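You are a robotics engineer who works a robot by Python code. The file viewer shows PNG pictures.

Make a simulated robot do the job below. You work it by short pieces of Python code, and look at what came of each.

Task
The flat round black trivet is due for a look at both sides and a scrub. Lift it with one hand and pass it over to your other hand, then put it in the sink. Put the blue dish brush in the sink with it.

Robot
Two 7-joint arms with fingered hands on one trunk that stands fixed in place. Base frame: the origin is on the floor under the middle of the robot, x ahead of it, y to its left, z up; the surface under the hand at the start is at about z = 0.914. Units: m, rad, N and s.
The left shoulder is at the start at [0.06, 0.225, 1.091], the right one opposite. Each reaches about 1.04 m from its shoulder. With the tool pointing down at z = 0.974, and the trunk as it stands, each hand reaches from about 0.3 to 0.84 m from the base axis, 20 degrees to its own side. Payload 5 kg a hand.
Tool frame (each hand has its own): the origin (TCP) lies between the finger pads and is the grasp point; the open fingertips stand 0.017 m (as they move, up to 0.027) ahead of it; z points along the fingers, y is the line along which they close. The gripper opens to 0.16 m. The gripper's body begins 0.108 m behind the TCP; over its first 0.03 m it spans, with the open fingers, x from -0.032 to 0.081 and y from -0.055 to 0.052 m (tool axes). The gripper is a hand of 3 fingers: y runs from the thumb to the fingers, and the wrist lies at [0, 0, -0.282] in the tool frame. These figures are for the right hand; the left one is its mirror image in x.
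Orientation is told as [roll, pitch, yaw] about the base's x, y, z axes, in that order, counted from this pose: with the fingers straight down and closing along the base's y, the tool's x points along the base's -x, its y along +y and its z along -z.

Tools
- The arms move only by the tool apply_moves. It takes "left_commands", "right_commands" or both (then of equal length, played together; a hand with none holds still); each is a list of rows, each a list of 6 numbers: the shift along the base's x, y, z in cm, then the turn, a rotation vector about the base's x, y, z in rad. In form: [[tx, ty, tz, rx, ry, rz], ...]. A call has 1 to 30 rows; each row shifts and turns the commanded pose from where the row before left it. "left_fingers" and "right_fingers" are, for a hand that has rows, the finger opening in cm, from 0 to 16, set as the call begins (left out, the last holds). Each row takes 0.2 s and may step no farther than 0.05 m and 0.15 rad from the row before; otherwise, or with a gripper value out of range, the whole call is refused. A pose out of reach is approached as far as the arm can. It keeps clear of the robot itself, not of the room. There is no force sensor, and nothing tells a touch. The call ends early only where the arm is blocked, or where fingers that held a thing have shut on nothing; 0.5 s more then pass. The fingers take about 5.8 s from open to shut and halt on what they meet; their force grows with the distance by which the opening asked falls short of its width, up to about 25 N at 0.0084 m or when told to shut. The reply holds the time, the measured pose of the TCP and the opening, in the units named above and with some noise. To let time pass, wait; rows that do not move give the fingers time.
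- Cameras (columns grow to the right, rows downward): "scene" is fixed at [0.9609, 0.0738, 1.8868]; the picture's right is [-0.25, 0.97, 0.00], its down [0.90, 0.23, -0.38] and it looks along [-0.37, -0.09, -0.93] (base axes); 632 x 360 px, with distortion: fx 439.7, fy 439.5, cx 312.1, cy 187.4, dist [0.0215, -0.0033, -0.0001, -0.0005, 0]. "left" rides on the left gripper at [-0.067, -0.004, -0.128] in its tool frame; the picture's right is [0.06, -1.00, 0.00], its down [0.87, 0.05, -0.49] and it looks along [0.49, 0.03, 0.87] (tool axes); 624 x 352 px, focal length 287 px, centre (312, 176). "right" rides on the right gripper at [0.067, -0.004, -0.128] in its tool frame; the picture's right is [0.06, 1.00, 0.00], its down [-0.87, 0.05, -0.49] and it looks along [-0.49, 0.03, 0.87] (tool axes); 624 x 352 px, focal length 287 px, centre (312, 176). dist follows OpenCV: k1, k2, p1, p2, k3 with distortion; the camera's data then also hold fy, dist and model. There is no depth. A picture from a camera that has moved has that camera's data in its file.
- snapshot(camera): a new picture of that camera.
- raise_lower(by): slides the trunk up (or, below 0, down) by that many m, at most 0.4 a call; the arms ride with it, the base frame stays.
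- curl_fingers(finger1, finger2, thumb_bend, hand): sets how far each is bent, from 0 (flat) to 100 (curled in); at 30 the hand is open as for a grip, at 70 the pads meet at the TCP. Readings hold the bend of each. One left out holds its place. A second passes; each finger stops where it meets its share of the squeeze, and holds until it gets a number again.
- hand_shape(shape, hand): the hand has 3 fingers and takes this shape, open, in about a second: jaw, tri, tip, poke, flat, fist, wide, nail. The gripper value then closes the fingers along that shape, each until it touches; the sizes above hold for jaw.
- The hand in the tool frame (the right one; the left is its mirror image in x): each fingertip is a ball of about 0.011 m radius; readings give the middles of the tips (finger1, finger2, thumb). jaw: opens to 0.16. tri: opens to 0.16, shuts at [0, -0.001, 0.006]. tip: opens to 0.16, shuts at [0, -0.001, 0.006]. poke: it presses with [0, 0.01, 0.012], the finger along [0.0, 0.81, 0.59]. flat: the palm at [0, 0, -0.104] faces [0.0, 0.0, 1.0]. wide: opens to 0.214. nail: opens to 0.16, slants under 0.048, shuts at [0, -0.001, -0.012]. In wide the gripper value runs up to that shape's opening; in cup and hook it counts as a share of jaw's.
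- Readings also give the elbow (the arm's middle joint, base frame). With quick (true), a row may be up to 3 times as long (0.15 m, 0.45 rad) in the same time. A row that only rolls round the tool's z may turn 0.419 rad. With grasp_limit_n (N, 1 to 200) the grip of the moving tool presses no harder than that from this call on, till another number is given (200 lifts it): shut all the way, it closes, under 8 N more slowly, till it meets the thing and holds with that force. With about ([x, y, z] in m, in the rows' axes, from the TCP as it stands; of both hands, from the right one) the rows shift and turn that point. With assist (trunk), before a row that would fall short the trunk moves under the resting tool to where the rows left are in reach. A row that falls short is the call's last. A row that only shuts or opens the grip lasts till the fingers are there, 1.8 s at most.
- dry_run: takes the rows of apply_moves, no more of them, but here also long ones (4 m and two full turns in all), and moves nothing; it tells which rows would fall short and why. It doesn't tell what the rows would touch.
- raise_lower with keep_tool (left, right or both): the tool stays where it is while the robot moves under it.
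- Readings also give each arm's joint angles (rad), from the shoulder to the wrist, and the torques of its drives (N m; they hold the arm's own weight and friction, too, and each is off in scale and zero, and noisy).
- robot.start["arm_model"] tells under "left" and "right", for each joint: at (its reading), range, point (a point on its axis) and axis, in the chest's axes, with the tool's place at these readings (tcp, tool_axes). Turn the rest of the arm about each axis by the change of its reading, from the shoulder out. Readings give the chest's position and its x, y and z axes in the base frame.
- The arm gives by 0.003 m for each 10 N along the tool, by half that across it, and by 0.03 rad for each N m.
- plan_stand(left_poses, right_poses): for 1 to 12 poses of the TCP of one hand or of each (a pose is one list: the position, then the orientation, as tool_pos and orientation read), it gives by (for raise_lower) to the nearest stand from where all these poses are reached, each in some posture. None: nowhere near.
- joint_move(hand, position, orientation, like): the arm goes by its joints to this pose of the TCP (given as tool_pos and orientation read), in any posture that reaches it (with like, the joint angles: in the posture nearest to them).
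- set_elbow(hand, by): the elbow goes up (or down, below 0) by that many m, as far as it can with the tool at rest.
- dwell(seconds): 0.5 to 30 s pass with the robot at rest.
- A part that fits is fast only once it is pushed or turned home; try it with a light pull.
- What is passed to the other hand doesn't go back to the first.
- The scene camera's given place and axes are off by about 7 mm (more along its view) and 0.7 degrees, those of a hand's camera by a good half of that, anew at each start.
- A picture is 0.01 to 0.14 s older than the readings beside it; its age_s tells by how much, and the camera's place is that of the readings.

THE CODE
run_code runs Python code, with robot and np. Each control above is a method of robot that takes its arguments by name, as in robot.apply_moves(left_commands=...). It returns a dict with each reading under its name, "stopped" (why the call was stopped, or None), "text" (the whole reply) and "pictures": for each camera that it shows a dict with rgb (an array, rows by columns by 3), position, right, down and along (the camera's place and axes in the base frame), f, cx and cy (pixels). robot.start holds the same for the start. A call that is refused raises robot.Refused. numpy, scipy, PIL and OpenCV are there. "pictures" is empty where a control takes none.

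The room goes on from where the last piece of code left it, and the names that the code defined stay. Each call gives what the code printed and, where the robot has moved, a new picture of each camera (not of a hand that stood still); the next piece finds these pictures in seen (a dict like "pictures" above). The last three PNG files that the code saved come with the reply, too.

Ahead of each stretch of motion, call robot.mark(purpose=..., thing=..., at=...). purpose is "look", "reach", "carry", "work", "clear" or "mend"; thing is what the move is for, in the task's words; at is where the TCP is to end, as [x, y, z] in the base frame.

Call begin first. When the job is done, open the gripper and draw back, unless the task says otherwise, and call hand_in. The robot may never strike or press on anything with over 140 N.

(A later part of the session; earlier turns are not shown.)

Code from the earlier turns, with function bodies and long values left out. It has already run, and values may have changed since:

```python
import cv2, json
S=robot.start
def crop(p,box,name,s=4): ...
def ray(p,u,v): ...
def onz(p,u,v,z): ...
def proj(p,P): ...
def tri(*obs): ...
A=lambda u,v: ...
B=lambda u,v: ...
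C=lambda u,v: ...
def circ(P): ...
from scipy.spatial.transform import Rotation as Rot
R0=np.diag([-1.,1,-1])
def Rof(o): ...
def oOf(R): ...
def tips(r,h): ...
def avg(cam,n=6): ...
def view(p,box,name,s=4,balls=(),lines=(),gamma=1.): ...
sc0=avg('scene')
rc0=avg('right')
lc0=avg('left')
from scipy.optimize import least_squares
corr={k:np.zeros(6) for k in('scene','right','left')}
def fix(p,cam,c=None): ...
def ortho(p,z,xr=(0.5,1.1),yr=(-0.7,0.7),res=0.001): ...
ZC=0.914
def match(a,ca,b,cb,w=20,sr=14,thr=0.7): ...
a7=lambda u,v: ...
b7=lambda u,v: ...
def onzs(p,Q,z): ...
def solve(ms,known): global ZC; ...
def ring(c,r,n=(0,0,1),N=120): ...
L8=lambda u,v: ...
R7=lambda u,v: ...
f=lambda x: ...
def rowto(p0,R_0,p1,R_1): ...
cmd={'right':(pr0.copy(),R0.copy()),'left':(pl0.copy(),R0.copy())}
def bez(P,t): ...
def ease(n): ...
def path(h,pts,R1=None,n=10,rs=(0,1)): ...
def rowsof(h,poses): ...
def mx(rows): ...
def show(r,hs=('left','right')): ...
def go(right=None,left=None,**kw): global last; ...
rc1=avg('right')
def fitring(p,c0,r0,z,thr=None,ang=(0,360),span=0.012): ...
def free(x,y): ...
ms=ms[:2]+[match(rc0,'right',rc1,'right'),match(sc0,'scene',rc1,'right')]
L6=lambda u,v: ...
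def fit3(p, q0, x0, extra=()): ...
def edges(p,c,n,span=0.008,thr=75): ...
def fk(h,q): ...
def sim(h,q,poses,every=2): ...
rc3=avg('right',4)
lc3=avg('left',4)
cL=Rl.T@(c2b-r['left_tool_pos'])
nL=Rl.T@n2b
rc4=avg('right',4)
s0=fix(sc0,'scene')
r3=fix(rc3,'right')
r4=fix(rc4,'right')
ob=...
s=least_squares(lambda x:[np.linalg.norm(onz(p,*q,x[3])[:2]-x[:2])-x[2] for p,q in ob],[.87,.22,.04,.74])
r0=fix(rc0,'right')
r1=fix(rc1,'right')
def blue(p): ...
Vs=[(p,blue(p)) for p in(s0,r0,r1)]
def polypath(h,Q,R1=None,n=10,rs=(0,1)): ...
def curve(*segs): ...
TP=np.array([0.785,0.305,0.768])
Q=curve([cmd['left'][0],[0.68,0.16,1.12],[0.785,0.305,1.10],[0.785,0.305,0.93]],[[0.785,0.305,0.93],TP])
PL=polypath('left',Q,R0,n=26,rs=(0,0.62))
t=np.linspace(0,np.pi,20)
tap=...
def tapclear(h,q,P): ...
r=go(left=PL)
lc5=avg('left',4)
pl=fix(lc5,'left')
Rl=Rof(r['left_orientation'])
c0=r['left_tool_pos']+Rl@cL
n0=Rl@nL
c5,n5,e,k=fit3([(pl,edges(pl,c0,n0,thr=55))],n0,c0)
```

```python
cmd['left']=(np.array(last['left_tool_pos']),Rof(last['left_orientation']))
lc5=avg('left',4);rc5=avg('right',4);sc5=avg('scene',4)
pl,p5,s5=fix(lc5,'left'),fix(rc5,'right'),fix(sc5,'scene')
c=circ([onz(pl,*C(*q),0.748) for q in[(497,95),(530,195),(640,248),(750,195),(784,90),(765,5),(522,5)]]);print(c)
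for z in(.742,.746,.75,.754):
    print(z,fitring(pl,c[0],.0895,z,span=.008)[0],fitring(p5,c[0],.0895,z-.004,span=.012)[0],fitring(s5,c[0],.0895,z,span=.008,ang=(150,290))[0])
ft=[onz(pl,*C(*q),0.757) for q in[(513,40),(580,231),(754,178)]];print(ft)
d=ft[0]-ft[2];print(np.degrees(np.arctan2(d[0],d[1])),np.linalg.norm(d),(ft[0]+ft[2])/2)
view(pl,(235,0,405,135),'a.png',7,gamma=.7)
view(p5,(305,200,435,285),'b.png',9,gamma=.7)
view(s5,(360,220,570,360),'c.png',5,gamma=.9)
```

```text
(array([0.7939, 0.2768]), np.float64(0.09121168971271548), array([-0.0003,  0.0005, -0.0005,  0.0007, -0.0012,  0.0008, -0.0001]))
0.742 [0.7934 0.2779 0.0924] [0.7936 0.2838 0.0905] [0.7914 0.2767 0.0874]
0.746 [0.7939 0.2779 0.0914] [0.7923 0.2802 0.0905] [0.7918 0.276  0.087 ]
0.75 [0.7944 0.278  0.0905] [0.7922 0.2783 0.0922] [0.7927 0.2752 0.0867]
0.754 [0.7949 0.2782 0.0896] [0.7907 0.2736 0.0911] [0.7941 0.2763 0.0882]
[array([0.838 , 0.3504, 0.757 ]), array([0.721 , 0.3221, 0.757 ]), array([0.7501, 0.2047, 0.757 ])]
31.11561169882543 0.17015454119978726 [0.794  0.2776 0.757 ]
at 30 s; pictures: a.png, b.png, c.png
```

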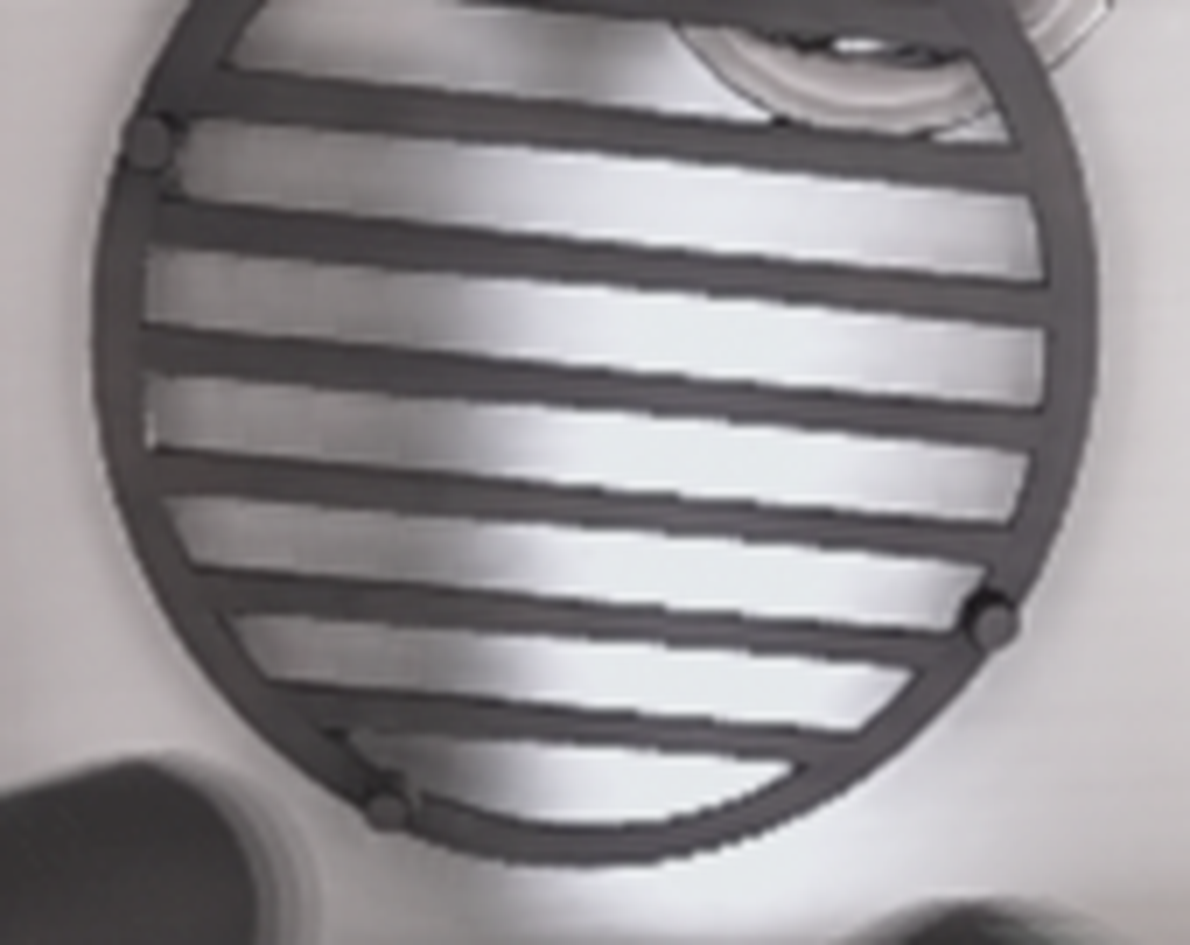

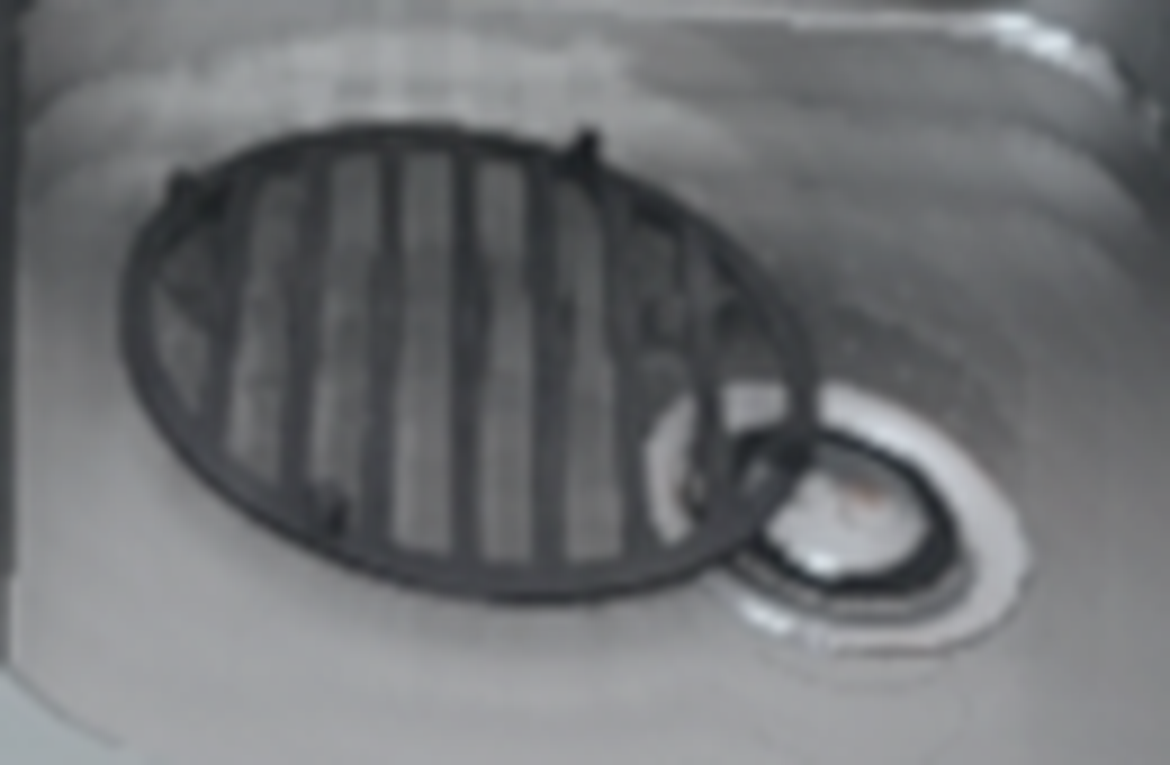

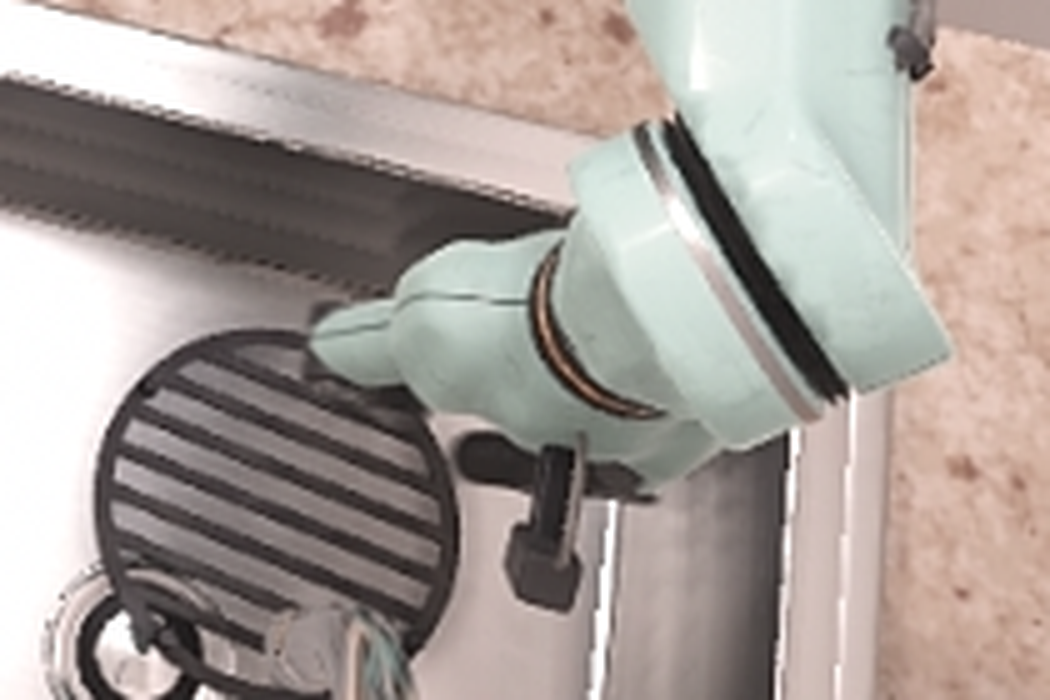

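```python
RY=Rof([0,0,np.radians(-31)]);tp=np.array([0.7943,0.2778,0.788])
Q=curve([cmd['left'][0],[0.778,0.29,0.93],[*tp[:2],0.9],tp])
PL=polypath('left',Q,RY,n=24,rs=(0.25,1));print(mx(rowsof('left',PL)))
dr=robot.dry_run(left_commands=rowsof('left',PL))['text'];print(dr)
assert dr.startswith('every row')
robot.mark(purpose='mend',thing='black trivet',at=[0.7943,0.2778,0.753])
r=go(left=PL,left_fingers=20)
lc6=avg('left',4);pl=fix(lc6,'left');c0=[*tp[:2],.749]
c6,n6,e,k=fit3([(pl,edges(pl,c0,[0,0,1],thr=55))],[0,0,1],c0);print(c6,n6,e,k)
view(pl,(0,0,624,352),'a.png',2,lines=[ring(c6,.0895,n6)],gamma=.7)
view(avg('right',3),(250,0,560,330),'b.png',3,gamma=.8)
```

```text
(np.float64(0.9876672599731506), np.float64(0.03952151454029008))
every row is in reach
left fingertips at the last pose, as now bent (base frame): [[0.812, 0.279, 0.782], [0.786, 0.293, 0.782], [0.785, 0.263, 0.783]]
t 35.0 stopped None chest [-0.0011, -0.0002, 1.0911]
left cmd [0.7943 0.2778 0.788 ] [ 0.      0.     -0.5411]
   tool_pos [0.7938, 0.2781, 0.7871]
   orientation [0.0, 0.001, -0.539]
   grip_width 0.2006
   bend [15.0, 15.0, 0.0]
   fingertips [[-0.0146, 0.1109, -0.0067], [0.0146, 0.11, -0.0067], [-0.0002, -0.1112, -0.0093]]
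   joint angles [0.037, 1.25, -0.129, 0.696, -0.644, 1.398, 0.653]
   joint torques [-12.72, -34.24, 2.69, -10.64, 0.14, -0.02, 0.04]
   elbow [0.4521, 0.2728, 1.1684]
["left joints allow a turn about the tool's z of: [3.665, -2.618]"]
[0.7927 0.2759 0.7541] [-0.0033 -0.0036  1.    ] 6.977886349639889e-05 46
at 35 s; pictures: scene, right, left, a.png, b.png
```

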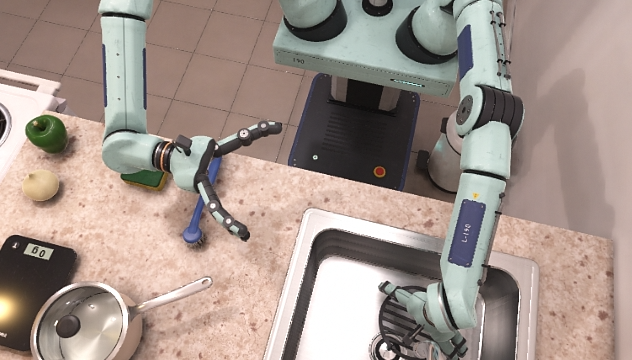

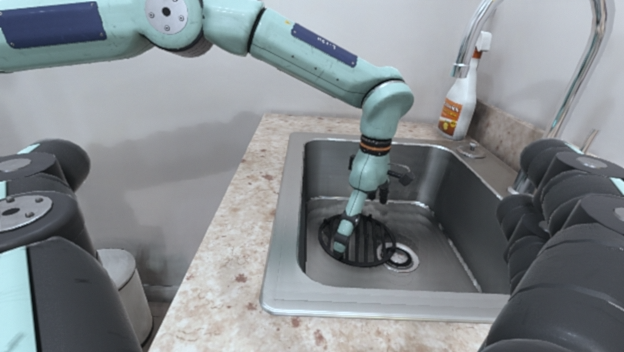

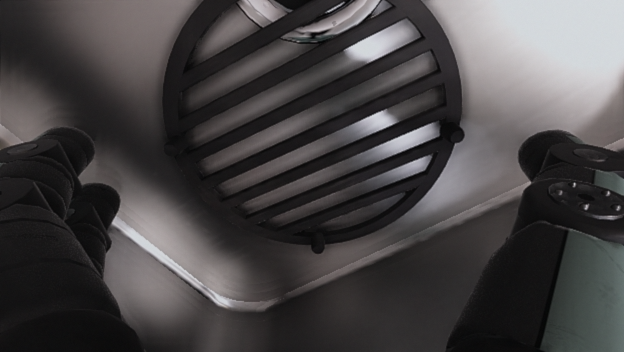

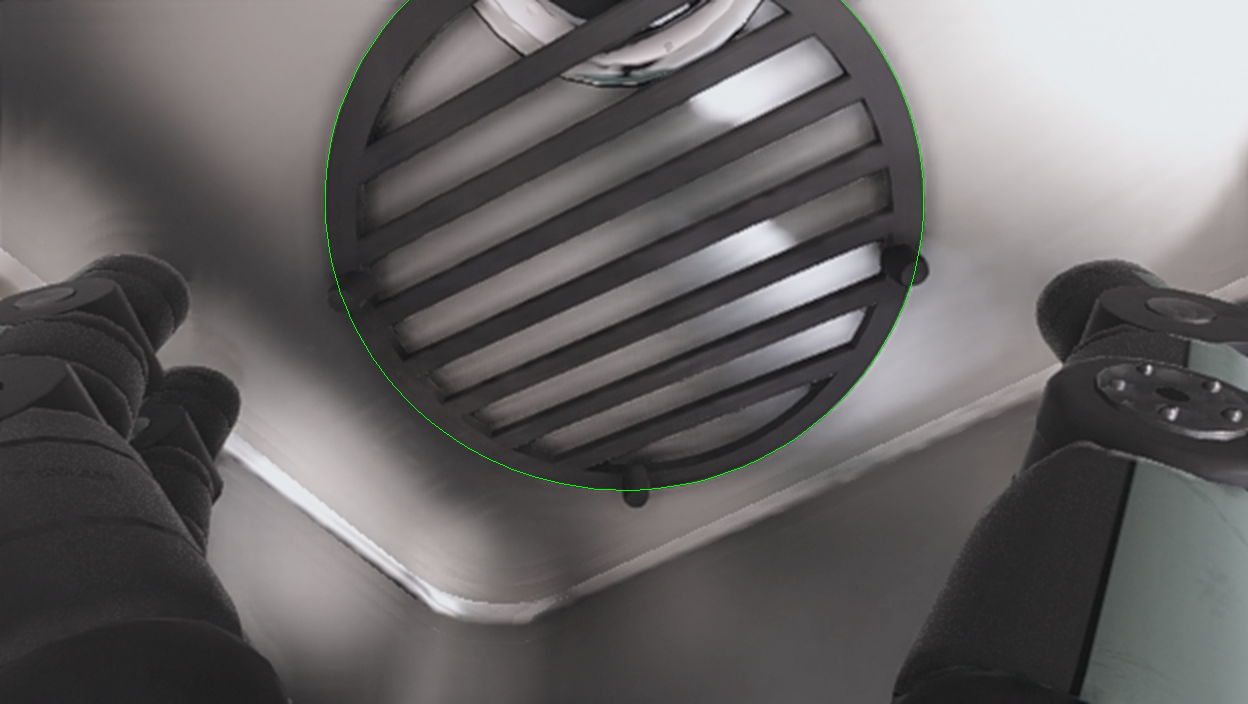

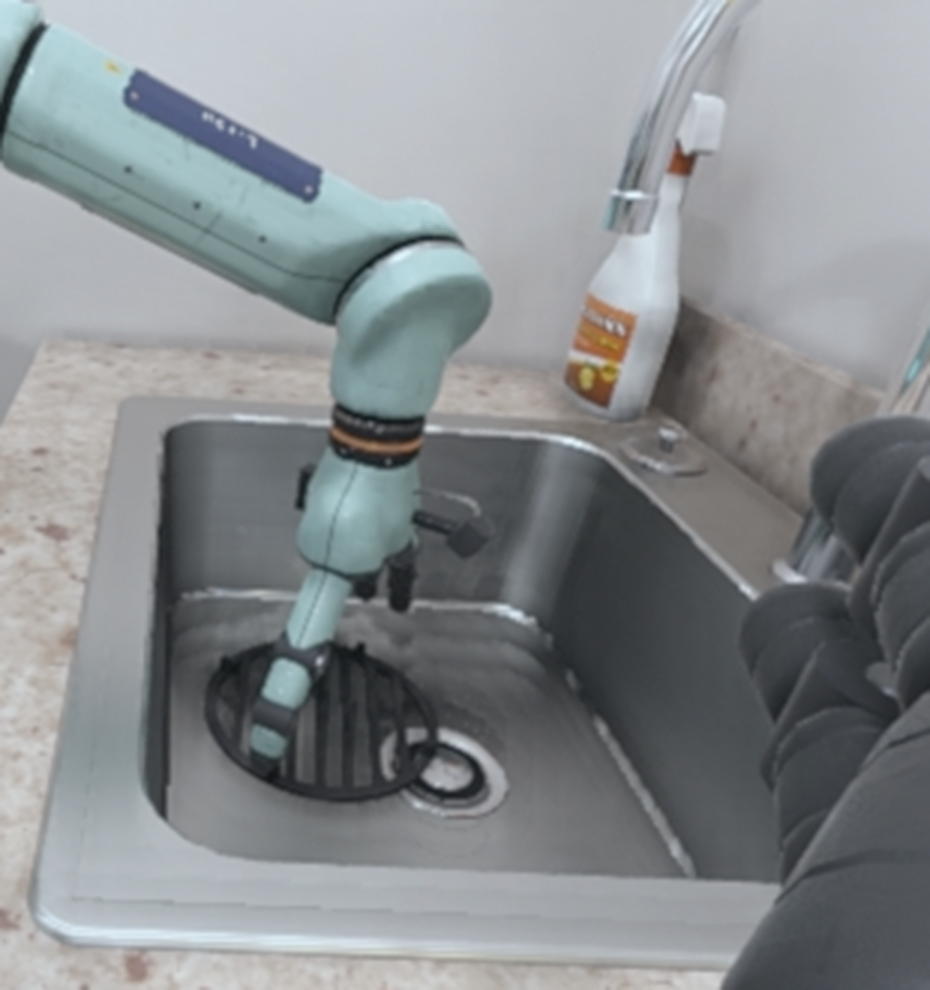

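```python
ft=[onz(pl,*C(*q),0.763) for q in[(341,299),(914,272)]];d=ft[0]-ft[1];print(ft,np.degrees(np.arctan2(d[0],d[1])))
g2=[0.7935,0.2760,0.7572]
robot.mark(purpose='mend',thing='black trivet',at=g2)
r=go(left=path('left',[g2],n=5))
if r['stopped'] is None: r=go(left=[cmd['left']],left_fingers=16)
def seeL(r,c0,n0=(0,0,1),thr=50):
    pl=fix(avg('left',2),'left');c,n,e,k=fit3([(pl,edges(pl,c0,n0,thr=thr))],n0,c0);Rl=Rof(r['left_orientation'])
    print('ring',c,n,e,k,'tool',Rl.T@(c-r['left_tool_pos']));print(tips(r,'left'))
    view(pl,(0,0,624,352),'a.png',2,lines=[ring(c,.0895,n)],gamma=.55);return c,n
c7,n7=seeL(r,c6)
```

```text
[array([0.8362, 0.3491, 0.763 ]), array([0.7485, 0.2038, 0.763 ])] 31.111100512983455
t 36.4 stopped None chest [-0.0012, -0.0002, 1.0911]
left cmd [0.7935 0.276  0.7572] [ 0.      0.     -0.5411]
   tool_pos [0.7944, 0.2759, 0.7583]
   orientation [0.002, 0.001, -0.539]
   grip_width 0.2006
   bend [15.0, 15.0, 0.0]
   fingertips [[-0.0146, 0.1109, -0.0067], [0.0146, 0.11, -0.0067], [-0.0002, -0.1112, -0.0093]]
   joint angles [0.049, 1.292, -0.127, 0.689, -0.632, 1.351, 0.672]
   joint torques [-12.51, -34.15, 2.87, -10.64, 0.06, -0.07, 0.03]
   elbow [0.456, 0.2736, 1.1501]
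["left joints allow a turn about the tool's z of: [3.665, -2.618]"]
t 37.9 stopped None chest [-0.0024, -0.0007, 1.0908]
left cmd [0.7935 0.276  0.7572] [ 0.      0.     -0.5411]
   tool_pos [0.7956, 0.2756, 0.7651]
   orientation [0.023, -0.003, -0.536]
   grip_width 0.1594
   bend [32.0, 32.0, 30.0]
   fingertips [[-0.0146, 0.0854, 0.007], [0.0141, 0.0861, 0.0071], [0.0002, -0.0824, 0.0067]]
   joint angles [0.037, 1.276, -0.134, 0.714, -0.635, 1.326, 0.698]
   joint torques [-7.33, -25.79, 1.42, -7.56, -0.1, -0.37, -0.02]
   elbow [0.4562, 0.2732, 1.1601]
["left joints allow a turn about the tool's z of: [3.665, -2.618]"]
ring [0.8931 0.3105 0.8972] [-0.  0.  1.] 9.332944833628787e-11 34 tool [-0.0664  0.0828 -0.1301]
[[0.8518 0.3417 0.7601]
 [0.8275 0.3569 0.7599]
 [0.7535 0.205  0.7565]]
at 38 s; pictures: scene, right, left, a.png
```

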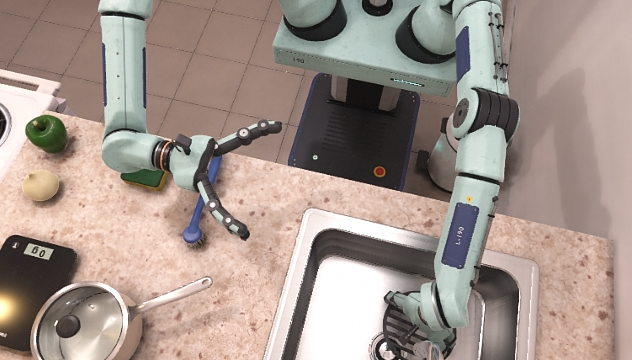

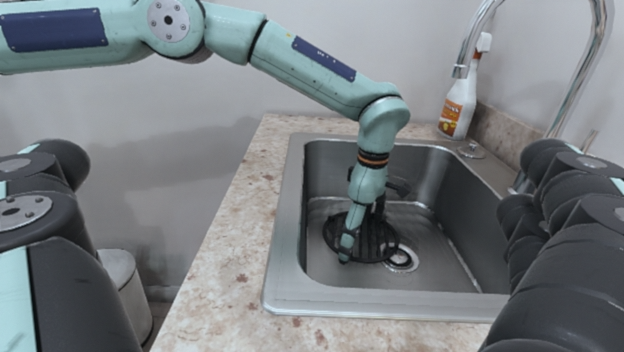

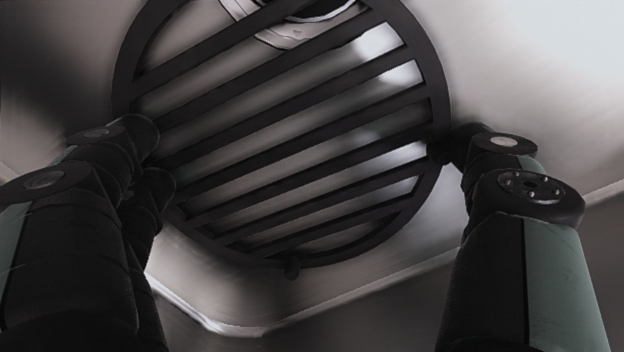

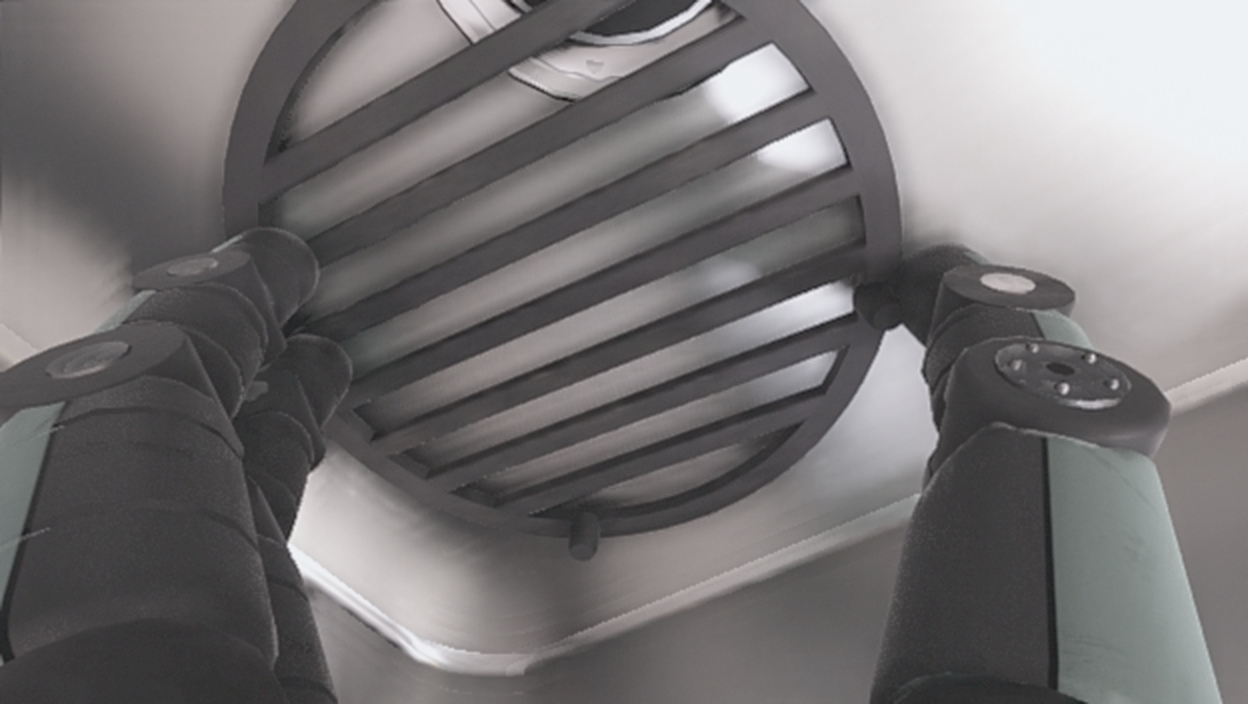

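```python
lc7=avg('left',4);pl=fix(lc7,'left')
c=circ([onz(pl,*C(*q),0.754) for q in[(223,200),(293,2),(800,2),(902,220),(780,455),(680,522),(470,522),(370,470)]]);print(c)
c0=[*c[0],.754]
c7,n7,e,k=fit3([(pl,edges(pl,c0,[0,0,1],thr=45,span=.005))],[0,0,1],c0);print(c7,n7,e,k)
ft=[onz(pl,*C(*q),0.763) for q in[(583,549),(886,316)]];print(ft,[np.degrees(np.arctan2(*(c7-f)[:2])) for f in ft])
view(pl,(0,0,624,352),'a.png',2,lines=[ring(c7,.0895,n7)],balls=list(zip(tips(last,'left'),[.0095,.0095,.012])),gamma=.55)
view(avg('right',5),(305,190,435,285),'b.png',9,gamma=.6)
```

```text
(array([0.8047, 0.2888]), np.float64(0.08913889418842902), array([-0.001 , -0.0006,  0.0007,  0.002 , -0.0041,  0.0008,  0.0018,
        0.0003]))
[0.8034 0.2878 0.7542] [-0.0007 -0.006   1.    ] 6.293854772362883e-05 45
[array([0.7308, 0.3328, 0.763 ]), array([0.7582, 0.2169, 0.763 ])] [np.float64(121.80293241587394), np.float64(32.46506220119326)]
at 38 s; pictures: a.png, b.png
```

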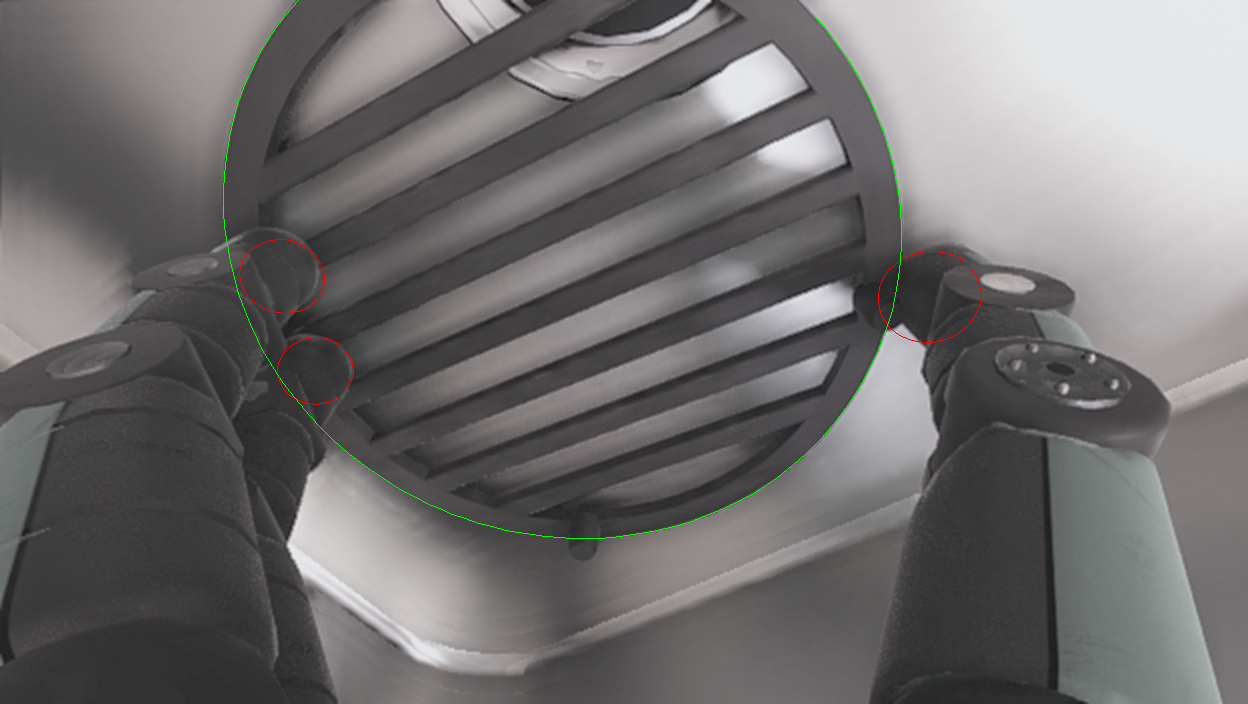

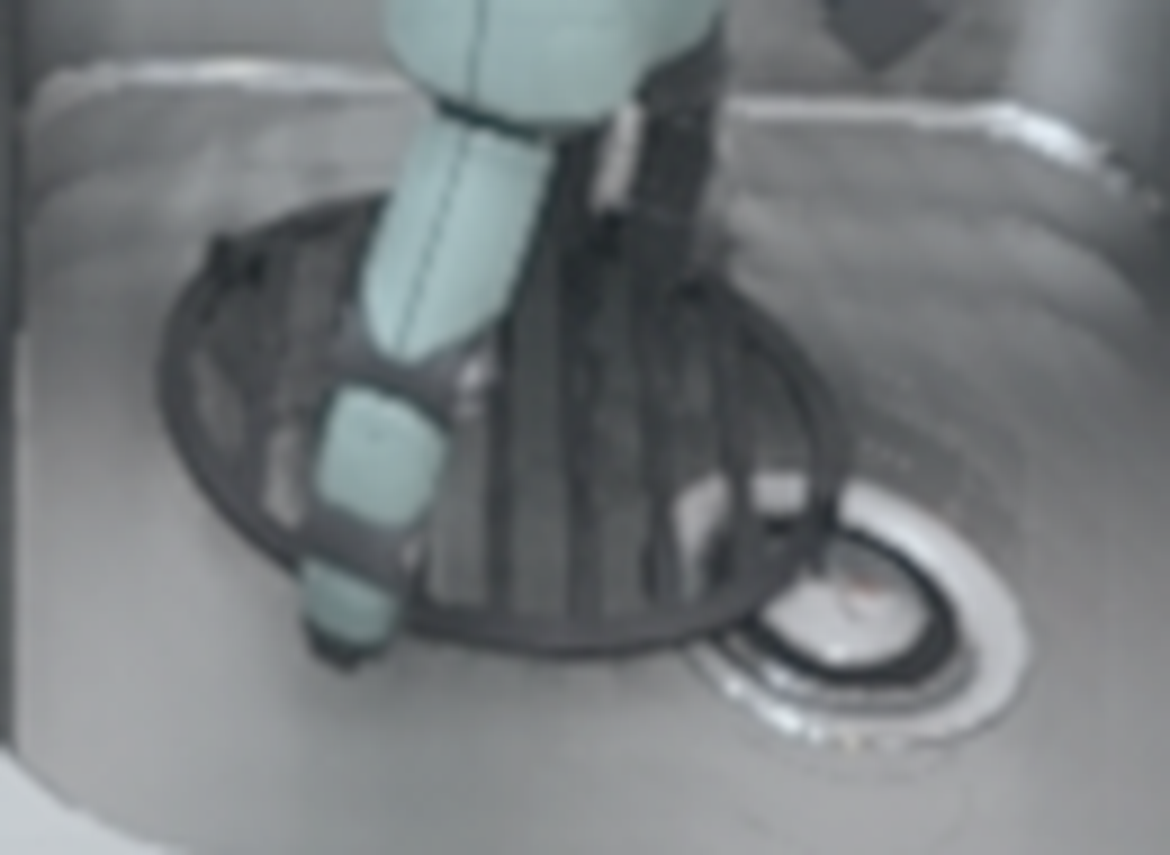

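```python
tw=np.array([[-0.015,0.1182,-0.0114],[0.015,0.1182,-0.0114],[0,-0.1192,-0.0145]]);t20=np.array([[-0.015,0.1104,-0.007],[0.015,0.1104,-0.007],[0,-0.1118,-0.009]]);t16=np.array([[-0.015,0.091,0.0055],[0.015,0.091,0.0055],[0,-0.092,0.0048]])
RAD=[.0101,.0101,.0111]
# the camera in the tool frame
Rl=Rof(S['left_orientation']);camT=dict(lc0);camT['position']=Rl.T@(np.array(S['pictures']['left']['position'])-S['left_tool_pos'])
for k in('right','down','along'):camT[k]=Rl.T@np.array(S['pictures']['left'][k])
print(camT['position'])
def arc(img,p,c,rad,angs):
    gI=cv2.cvtColor(img,cv2.COLOR_RGB2GRAY).astype(np.float32)**.6;d=c-p['position'];d/=np.linalg.norm(d)
    a=p['right']-d*(d@p['right']);a/=np.linalg.norm(a);b=np.cross(d,a);out=[]
    for t in np.radians(angs):
        q=proj(p,c+np.outer(np.linspace(rad-.004,rad+.004,65),np.cos(t)*a-np.sin(t)*b)).astype(np.float32)
        v=cv2.remap(gI,q[None,:,0],q[None,:,1],cv2.INTER_LINEAR)[0];out.append(q[np.gradient(cv2.GaussianBlur(v[None],(0,0),2)[0]).argmax()])
    return np.array(out)
obsb=[]
for im,T in((lc3,tw),(lc6,t20),(lc0,t16)):
    for i,an in enumerate([np.arange(-10,80,10),np.arange(-10,80,10),np.arange(110,200,10)]):
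        obsb.append((T[i],RAD[i],arc(im['rgb'],fix(camT,'left'),T[i],RAD[i],an)))
def resb(c):
    p=fix(camT,'left',c);o=[]
    for P,rad,Qs in obsb:
        for u,v in Qs:
            a,d=ray(p,u,v);o.append(np.linalg.norm(np.cross(P-a,d))-rad)
    return np.array(o)
M=ms[1][-1];ref=onzs(fix(sc0,'scene'),M[:,:2],ZC)
def rs_(c): return np.r_[resb(c)/.0007,(onzs(fix(lc0,'left',c),M[:,2:],ZC)-ref)[:,:2].ravel()/.008,c[:3]/.004,c[3:]/.005]
s=least_squares(rs_,corr['left'],x_scale=.005,loss='soft_l1');print(corr['left'],s.x,np.std(resb(corr['left'])),np.std(resb(s.x)))
print(fix(camT,'left')['position'],fix(camT,'left',s.x)['position'])
corr['left']=s.x
for im in(lc5,lc6):
    pl=fix(im,'left');print(fit3([(pl,edges(pl,c6-[0,0,.002],[0,0,1],thr=50,span=.006))],[0,0,1],c6))
pl=fix(lc7,'left');c7,n7,e,k=fit3([(pl,edges(pl,c7-[0,0,.002],[0,0,1],thr=45,span=.005))],[0,0,1],c7);print(c7,n7,e,k)
ft=[onz(pl,*C(*q),c7[2]+.010) for q in[(583,549),(886,316)]];print(ft,[(np.degrees(np.arctan2(*(c7-f)[:2])),np.linalg.norm((c7-f)[:2])) for f in ft])
```

```text
[-0.0663 -0.0041 -0.128 ]
[ 0.0021  0.0028 -0.003  -0.0027  0.002  -0.0052] [ 0.0023  0.0036  0.0001  0.0005  0.002  -0.005 ] 0.0008224092111621092 0.0004974997533163417
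[-0.0651 -0.0061 -0.132 ] [-0.0629 -0.0062 -0.1297]
(array([0.7937, 0.2775, 0.7525]), array([-0.0201, -0.0254,  0.9995]), np.float64(0.00017528575217957976), 67)
(array([0.7912, 0.2767, 0.7517]), array([-0.0076, -0.0016,  1.    ]), np.float64(7.336731098606109e-05), 49)
[0.8018 0.2887 0.7517] [-0.005  -0.0036  1.    ] 5.0549176429777465e-05 46
[array([0.7307, 0.3326, 0.7617]), array([0.7576, 0.218 , 0.7617])] [(np.float64(121.65374598864804), np.float64(0.08358399883331098)), (np.float64(32.03551549902557), np.float64(0.0834375601250709))]
at 38 s; pictures: none, as the robot has not moved
```

```python
RY2=Rof([0,0,np.radians(-27.7)]);g3=np.array([0.8018,0.2887,0.7578])+0.0068*RY2[:,0]
robot.mark(purpose='mend',thing='black trivet',at=g3.tolist())
r=go(left=path('left',[[0.7940,0.2765,0.781]],n=3))
r=go(left=path('left',[[*g3[:2],0.792],[*g3[:2],0.785],g3],RY2,n=11,rs=(0,.6)),left_fingers=19.4)
lc8=avg('left',5);pl=fix(lc8,'left');c8,n8,e,k=fit3([(pl,edges(pl,c7,[0,0,1],thr=45,span=.005))],[0,0,1],c7);print(c8,n8,e,k)
T=tips(r,'left');print(T)
view(pl,(20,70,240,230),'a.png',5,lines=[ring(c8,.0895,n8)],gamma=.45)
view(pl,(400,70,620,230),'b.png',5,lines=[ring(c8,.0895,n8)],gamma=.45)
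view(pl,(0,0,624,352),'c.png',2,lines=[ring(c8,.0895,n8),np.c_[T[[0,2],:2],[.7565,.7565]]],gamma=.55)
```

```text
t 39.0 stopped None chest [0.0014, -0.0006, 1.0898]
left cmd [0.794  0.2765 0.781 ] [ 0.      0.     -0.5411]
   tool_pos [0.7956, 0.2778, 0.7813]
   orientation [0.002, 0.0, -0.538]
   grip_width 0.1596
   bend [30.0, 30.0, 30.0]
   fingertips [[-0.0148, 0.0895, 0.0073], [0.015, 0.0896, 0.0061], [0.0002, -0.0914, 0.0052]]
   joint angles [0.037, 1.257, -0.133, 0.7, -0.635, 1.382, 0.658]
   joint torques [-13.04, -34.32, 2.82, -10.8, 0.1, -0.08, 0.06]
   elbow [0.4544, 0.273, 1.1655]
["left joints allow a turn about the tool's z of: [3.665, -2.618]"]
t 41.5 stopped None chest [0.0013, -0.0006, 1.0898]
left cmd [0.7958 0.2919 0.7578] [ 0.      0.     -0.4835]
   tool_pos [0.7953, 0.2916, 0.7591]
   orientation [0.0, 0.003, -0.485]
   grip_width 0.1928
   bend [17.0, 17.0, 5.0]
   fingertips [[-0.0159, 0.1077, -0.0045], [0.0145, 0.1078, -0.0047], [0.0009, -0.1087, -0.0058]]
   joint angles [0.066, 1.302, -0.141, 0.653, -0.621, 1.377, 0.682]
   joint torques [-12.56, -33.69, 2.46, -11.05, 0.08, 0.19, -0.08]
   elbow [0.4573, 0.2795, 1.1465]
["left joints allow a turn about the tool's z of: [3.84, -2.443]"]
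[0.8019 0.2888 0.7505] [-0.0066 -0.0027  1.    ] 6.919582561448756e-05 47
[[0.8596 0.3795 0.7636]
 [0.8327 0.3937 0.7638]
 [0.7438 0.1958 0.7649]]
at 42 s; pictures: scene, right, left, a.png, b.png, c.png
```

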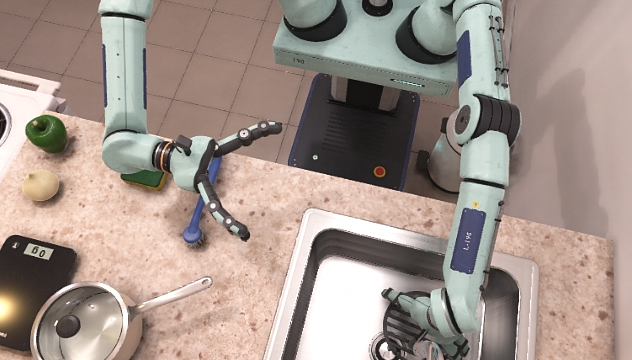

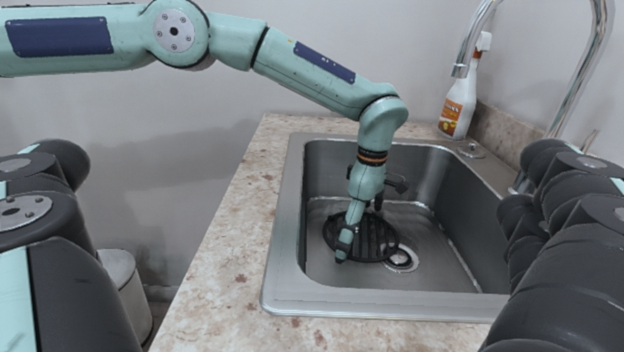

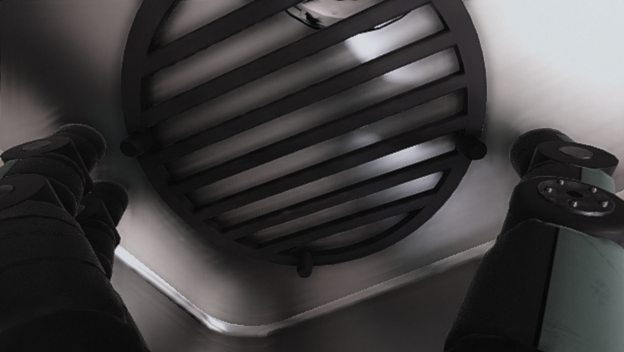

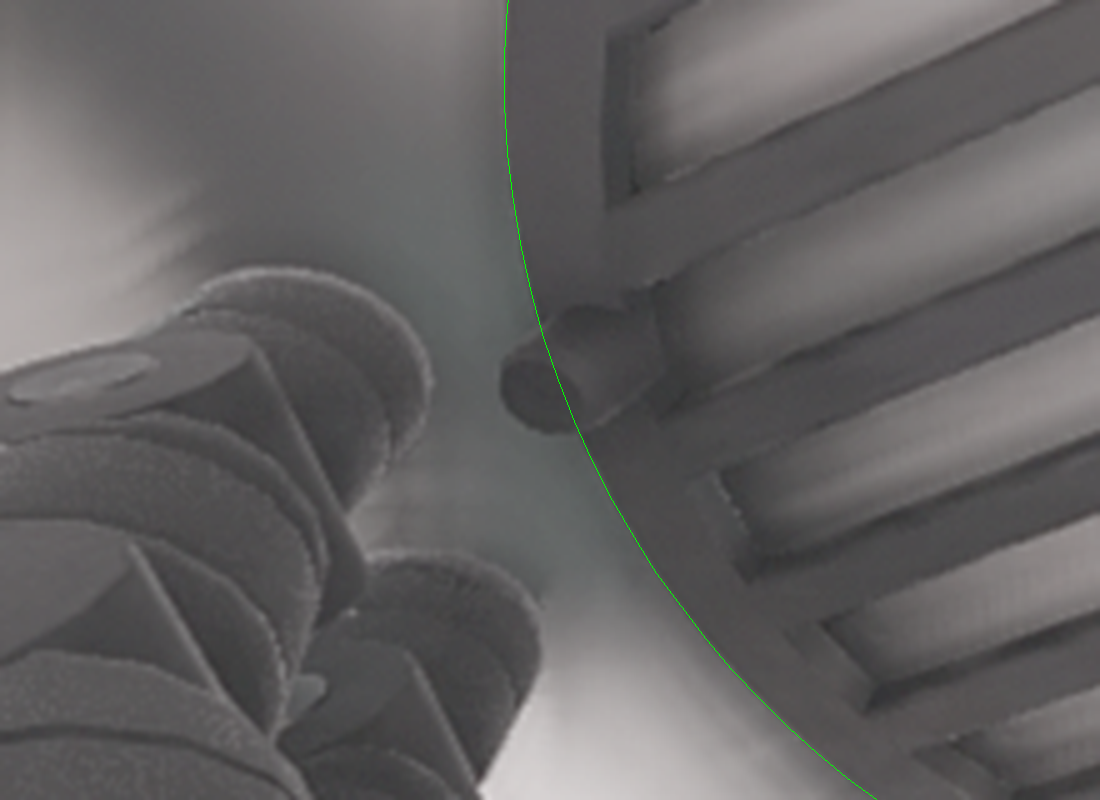

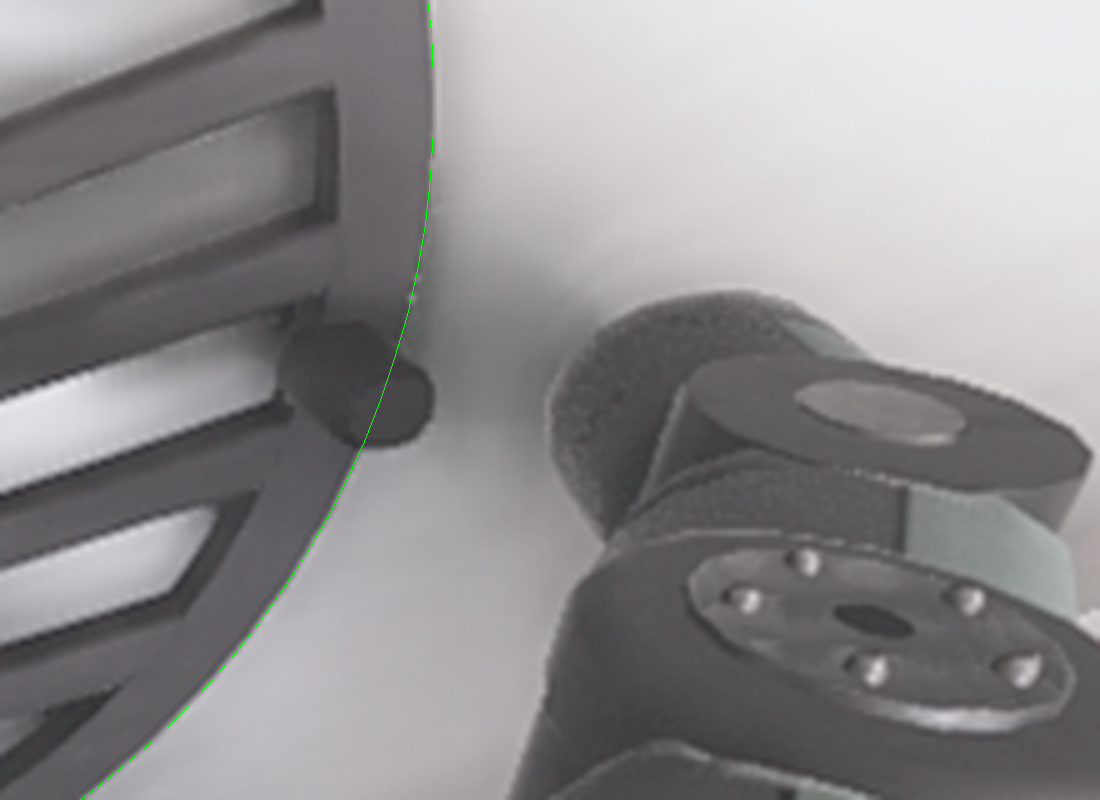

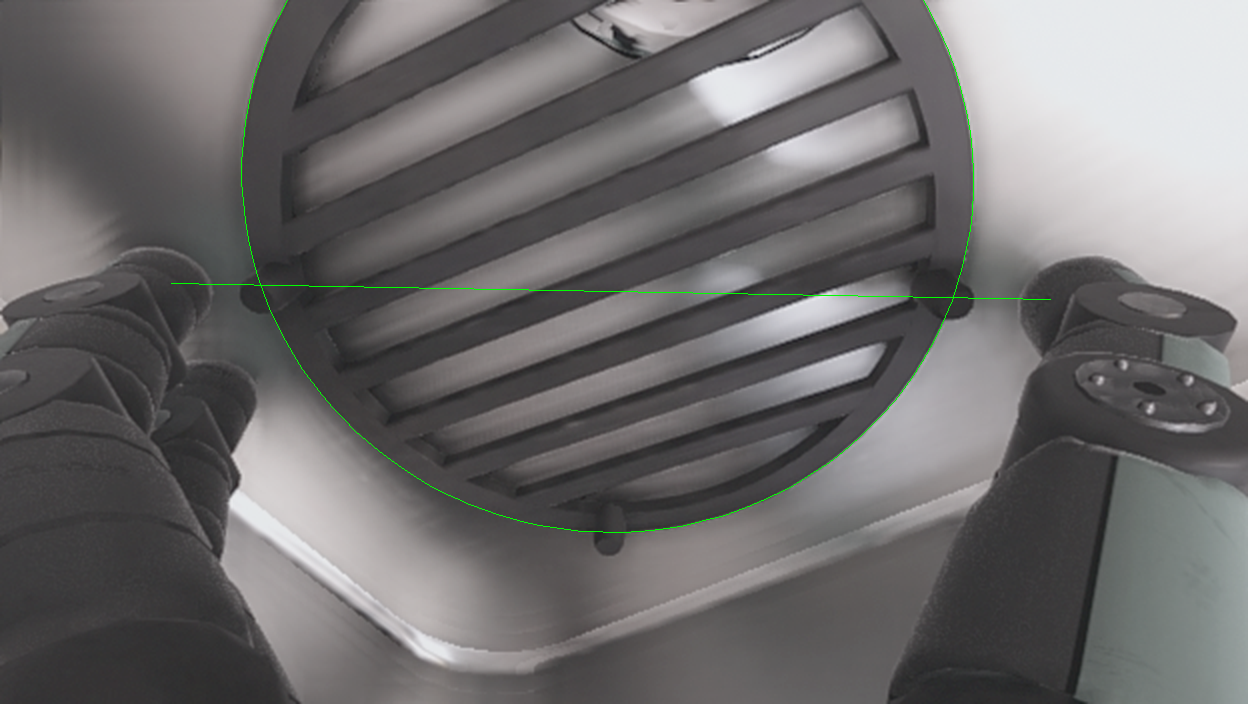

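```python
g4=g3+[0,0,-0.0018]-0.0005*RY2[:,0]
r=go(left=[(g4,RY2)]*6,left_fingers=16.7)
c9,n9=seeL(r,c8,thr=45)
pl=fix(avg('left',5),'left')
view(pl,(20,70,240,230),'b.png',5,gamma=.45)
view(pl,(400,70,620,230),'c.png',5,gamma=.45)
```

```text
t 42.9 stopped None chest [0.0012, -0.0007, 1.0898]
left cmd [0.7962 0.2916 0.756 ] [ 0.      0.     -0.4835]
   tool_pos [0.7962, 0.2908, 0.757]
   orientation [0.004, 0.002, -0.487]
   grip_width 0.1746
   bend [25.0, 27.0, 24.0]
   fingertips [[-0.0153, 0.0983, 0.0027], [0.015, 0.0959, 0.0032], [-0.0005, -0.0983, 0.002]]
   joint angles [0.066, 1.306, -0.143, 0.646, -0.623, 1.377, 0.682]
   joint torques [-11.79, -30.98, 2.9, -9.41, 0.24, 0.52, 0.0]
   elbow [0.4569, 0.2808, 1.1433]
["left joints allow a turn about the tool's z of: [3.84, -2.443]"]
ring [0.8021 0.2887 0.7513] [-0.0035 -0.0035  1.    ] 7.306629019819544e-05 41 tool [-0.0062  0.0009  0.0057]
[[0.8557 0.3705 0.7547]
 [0.8278 0.3826 0.7542]
 [0.7506 0.2037 0.7546]]
at 43 s; pictures: scene, right, left, a.png, b.png, c.png
```

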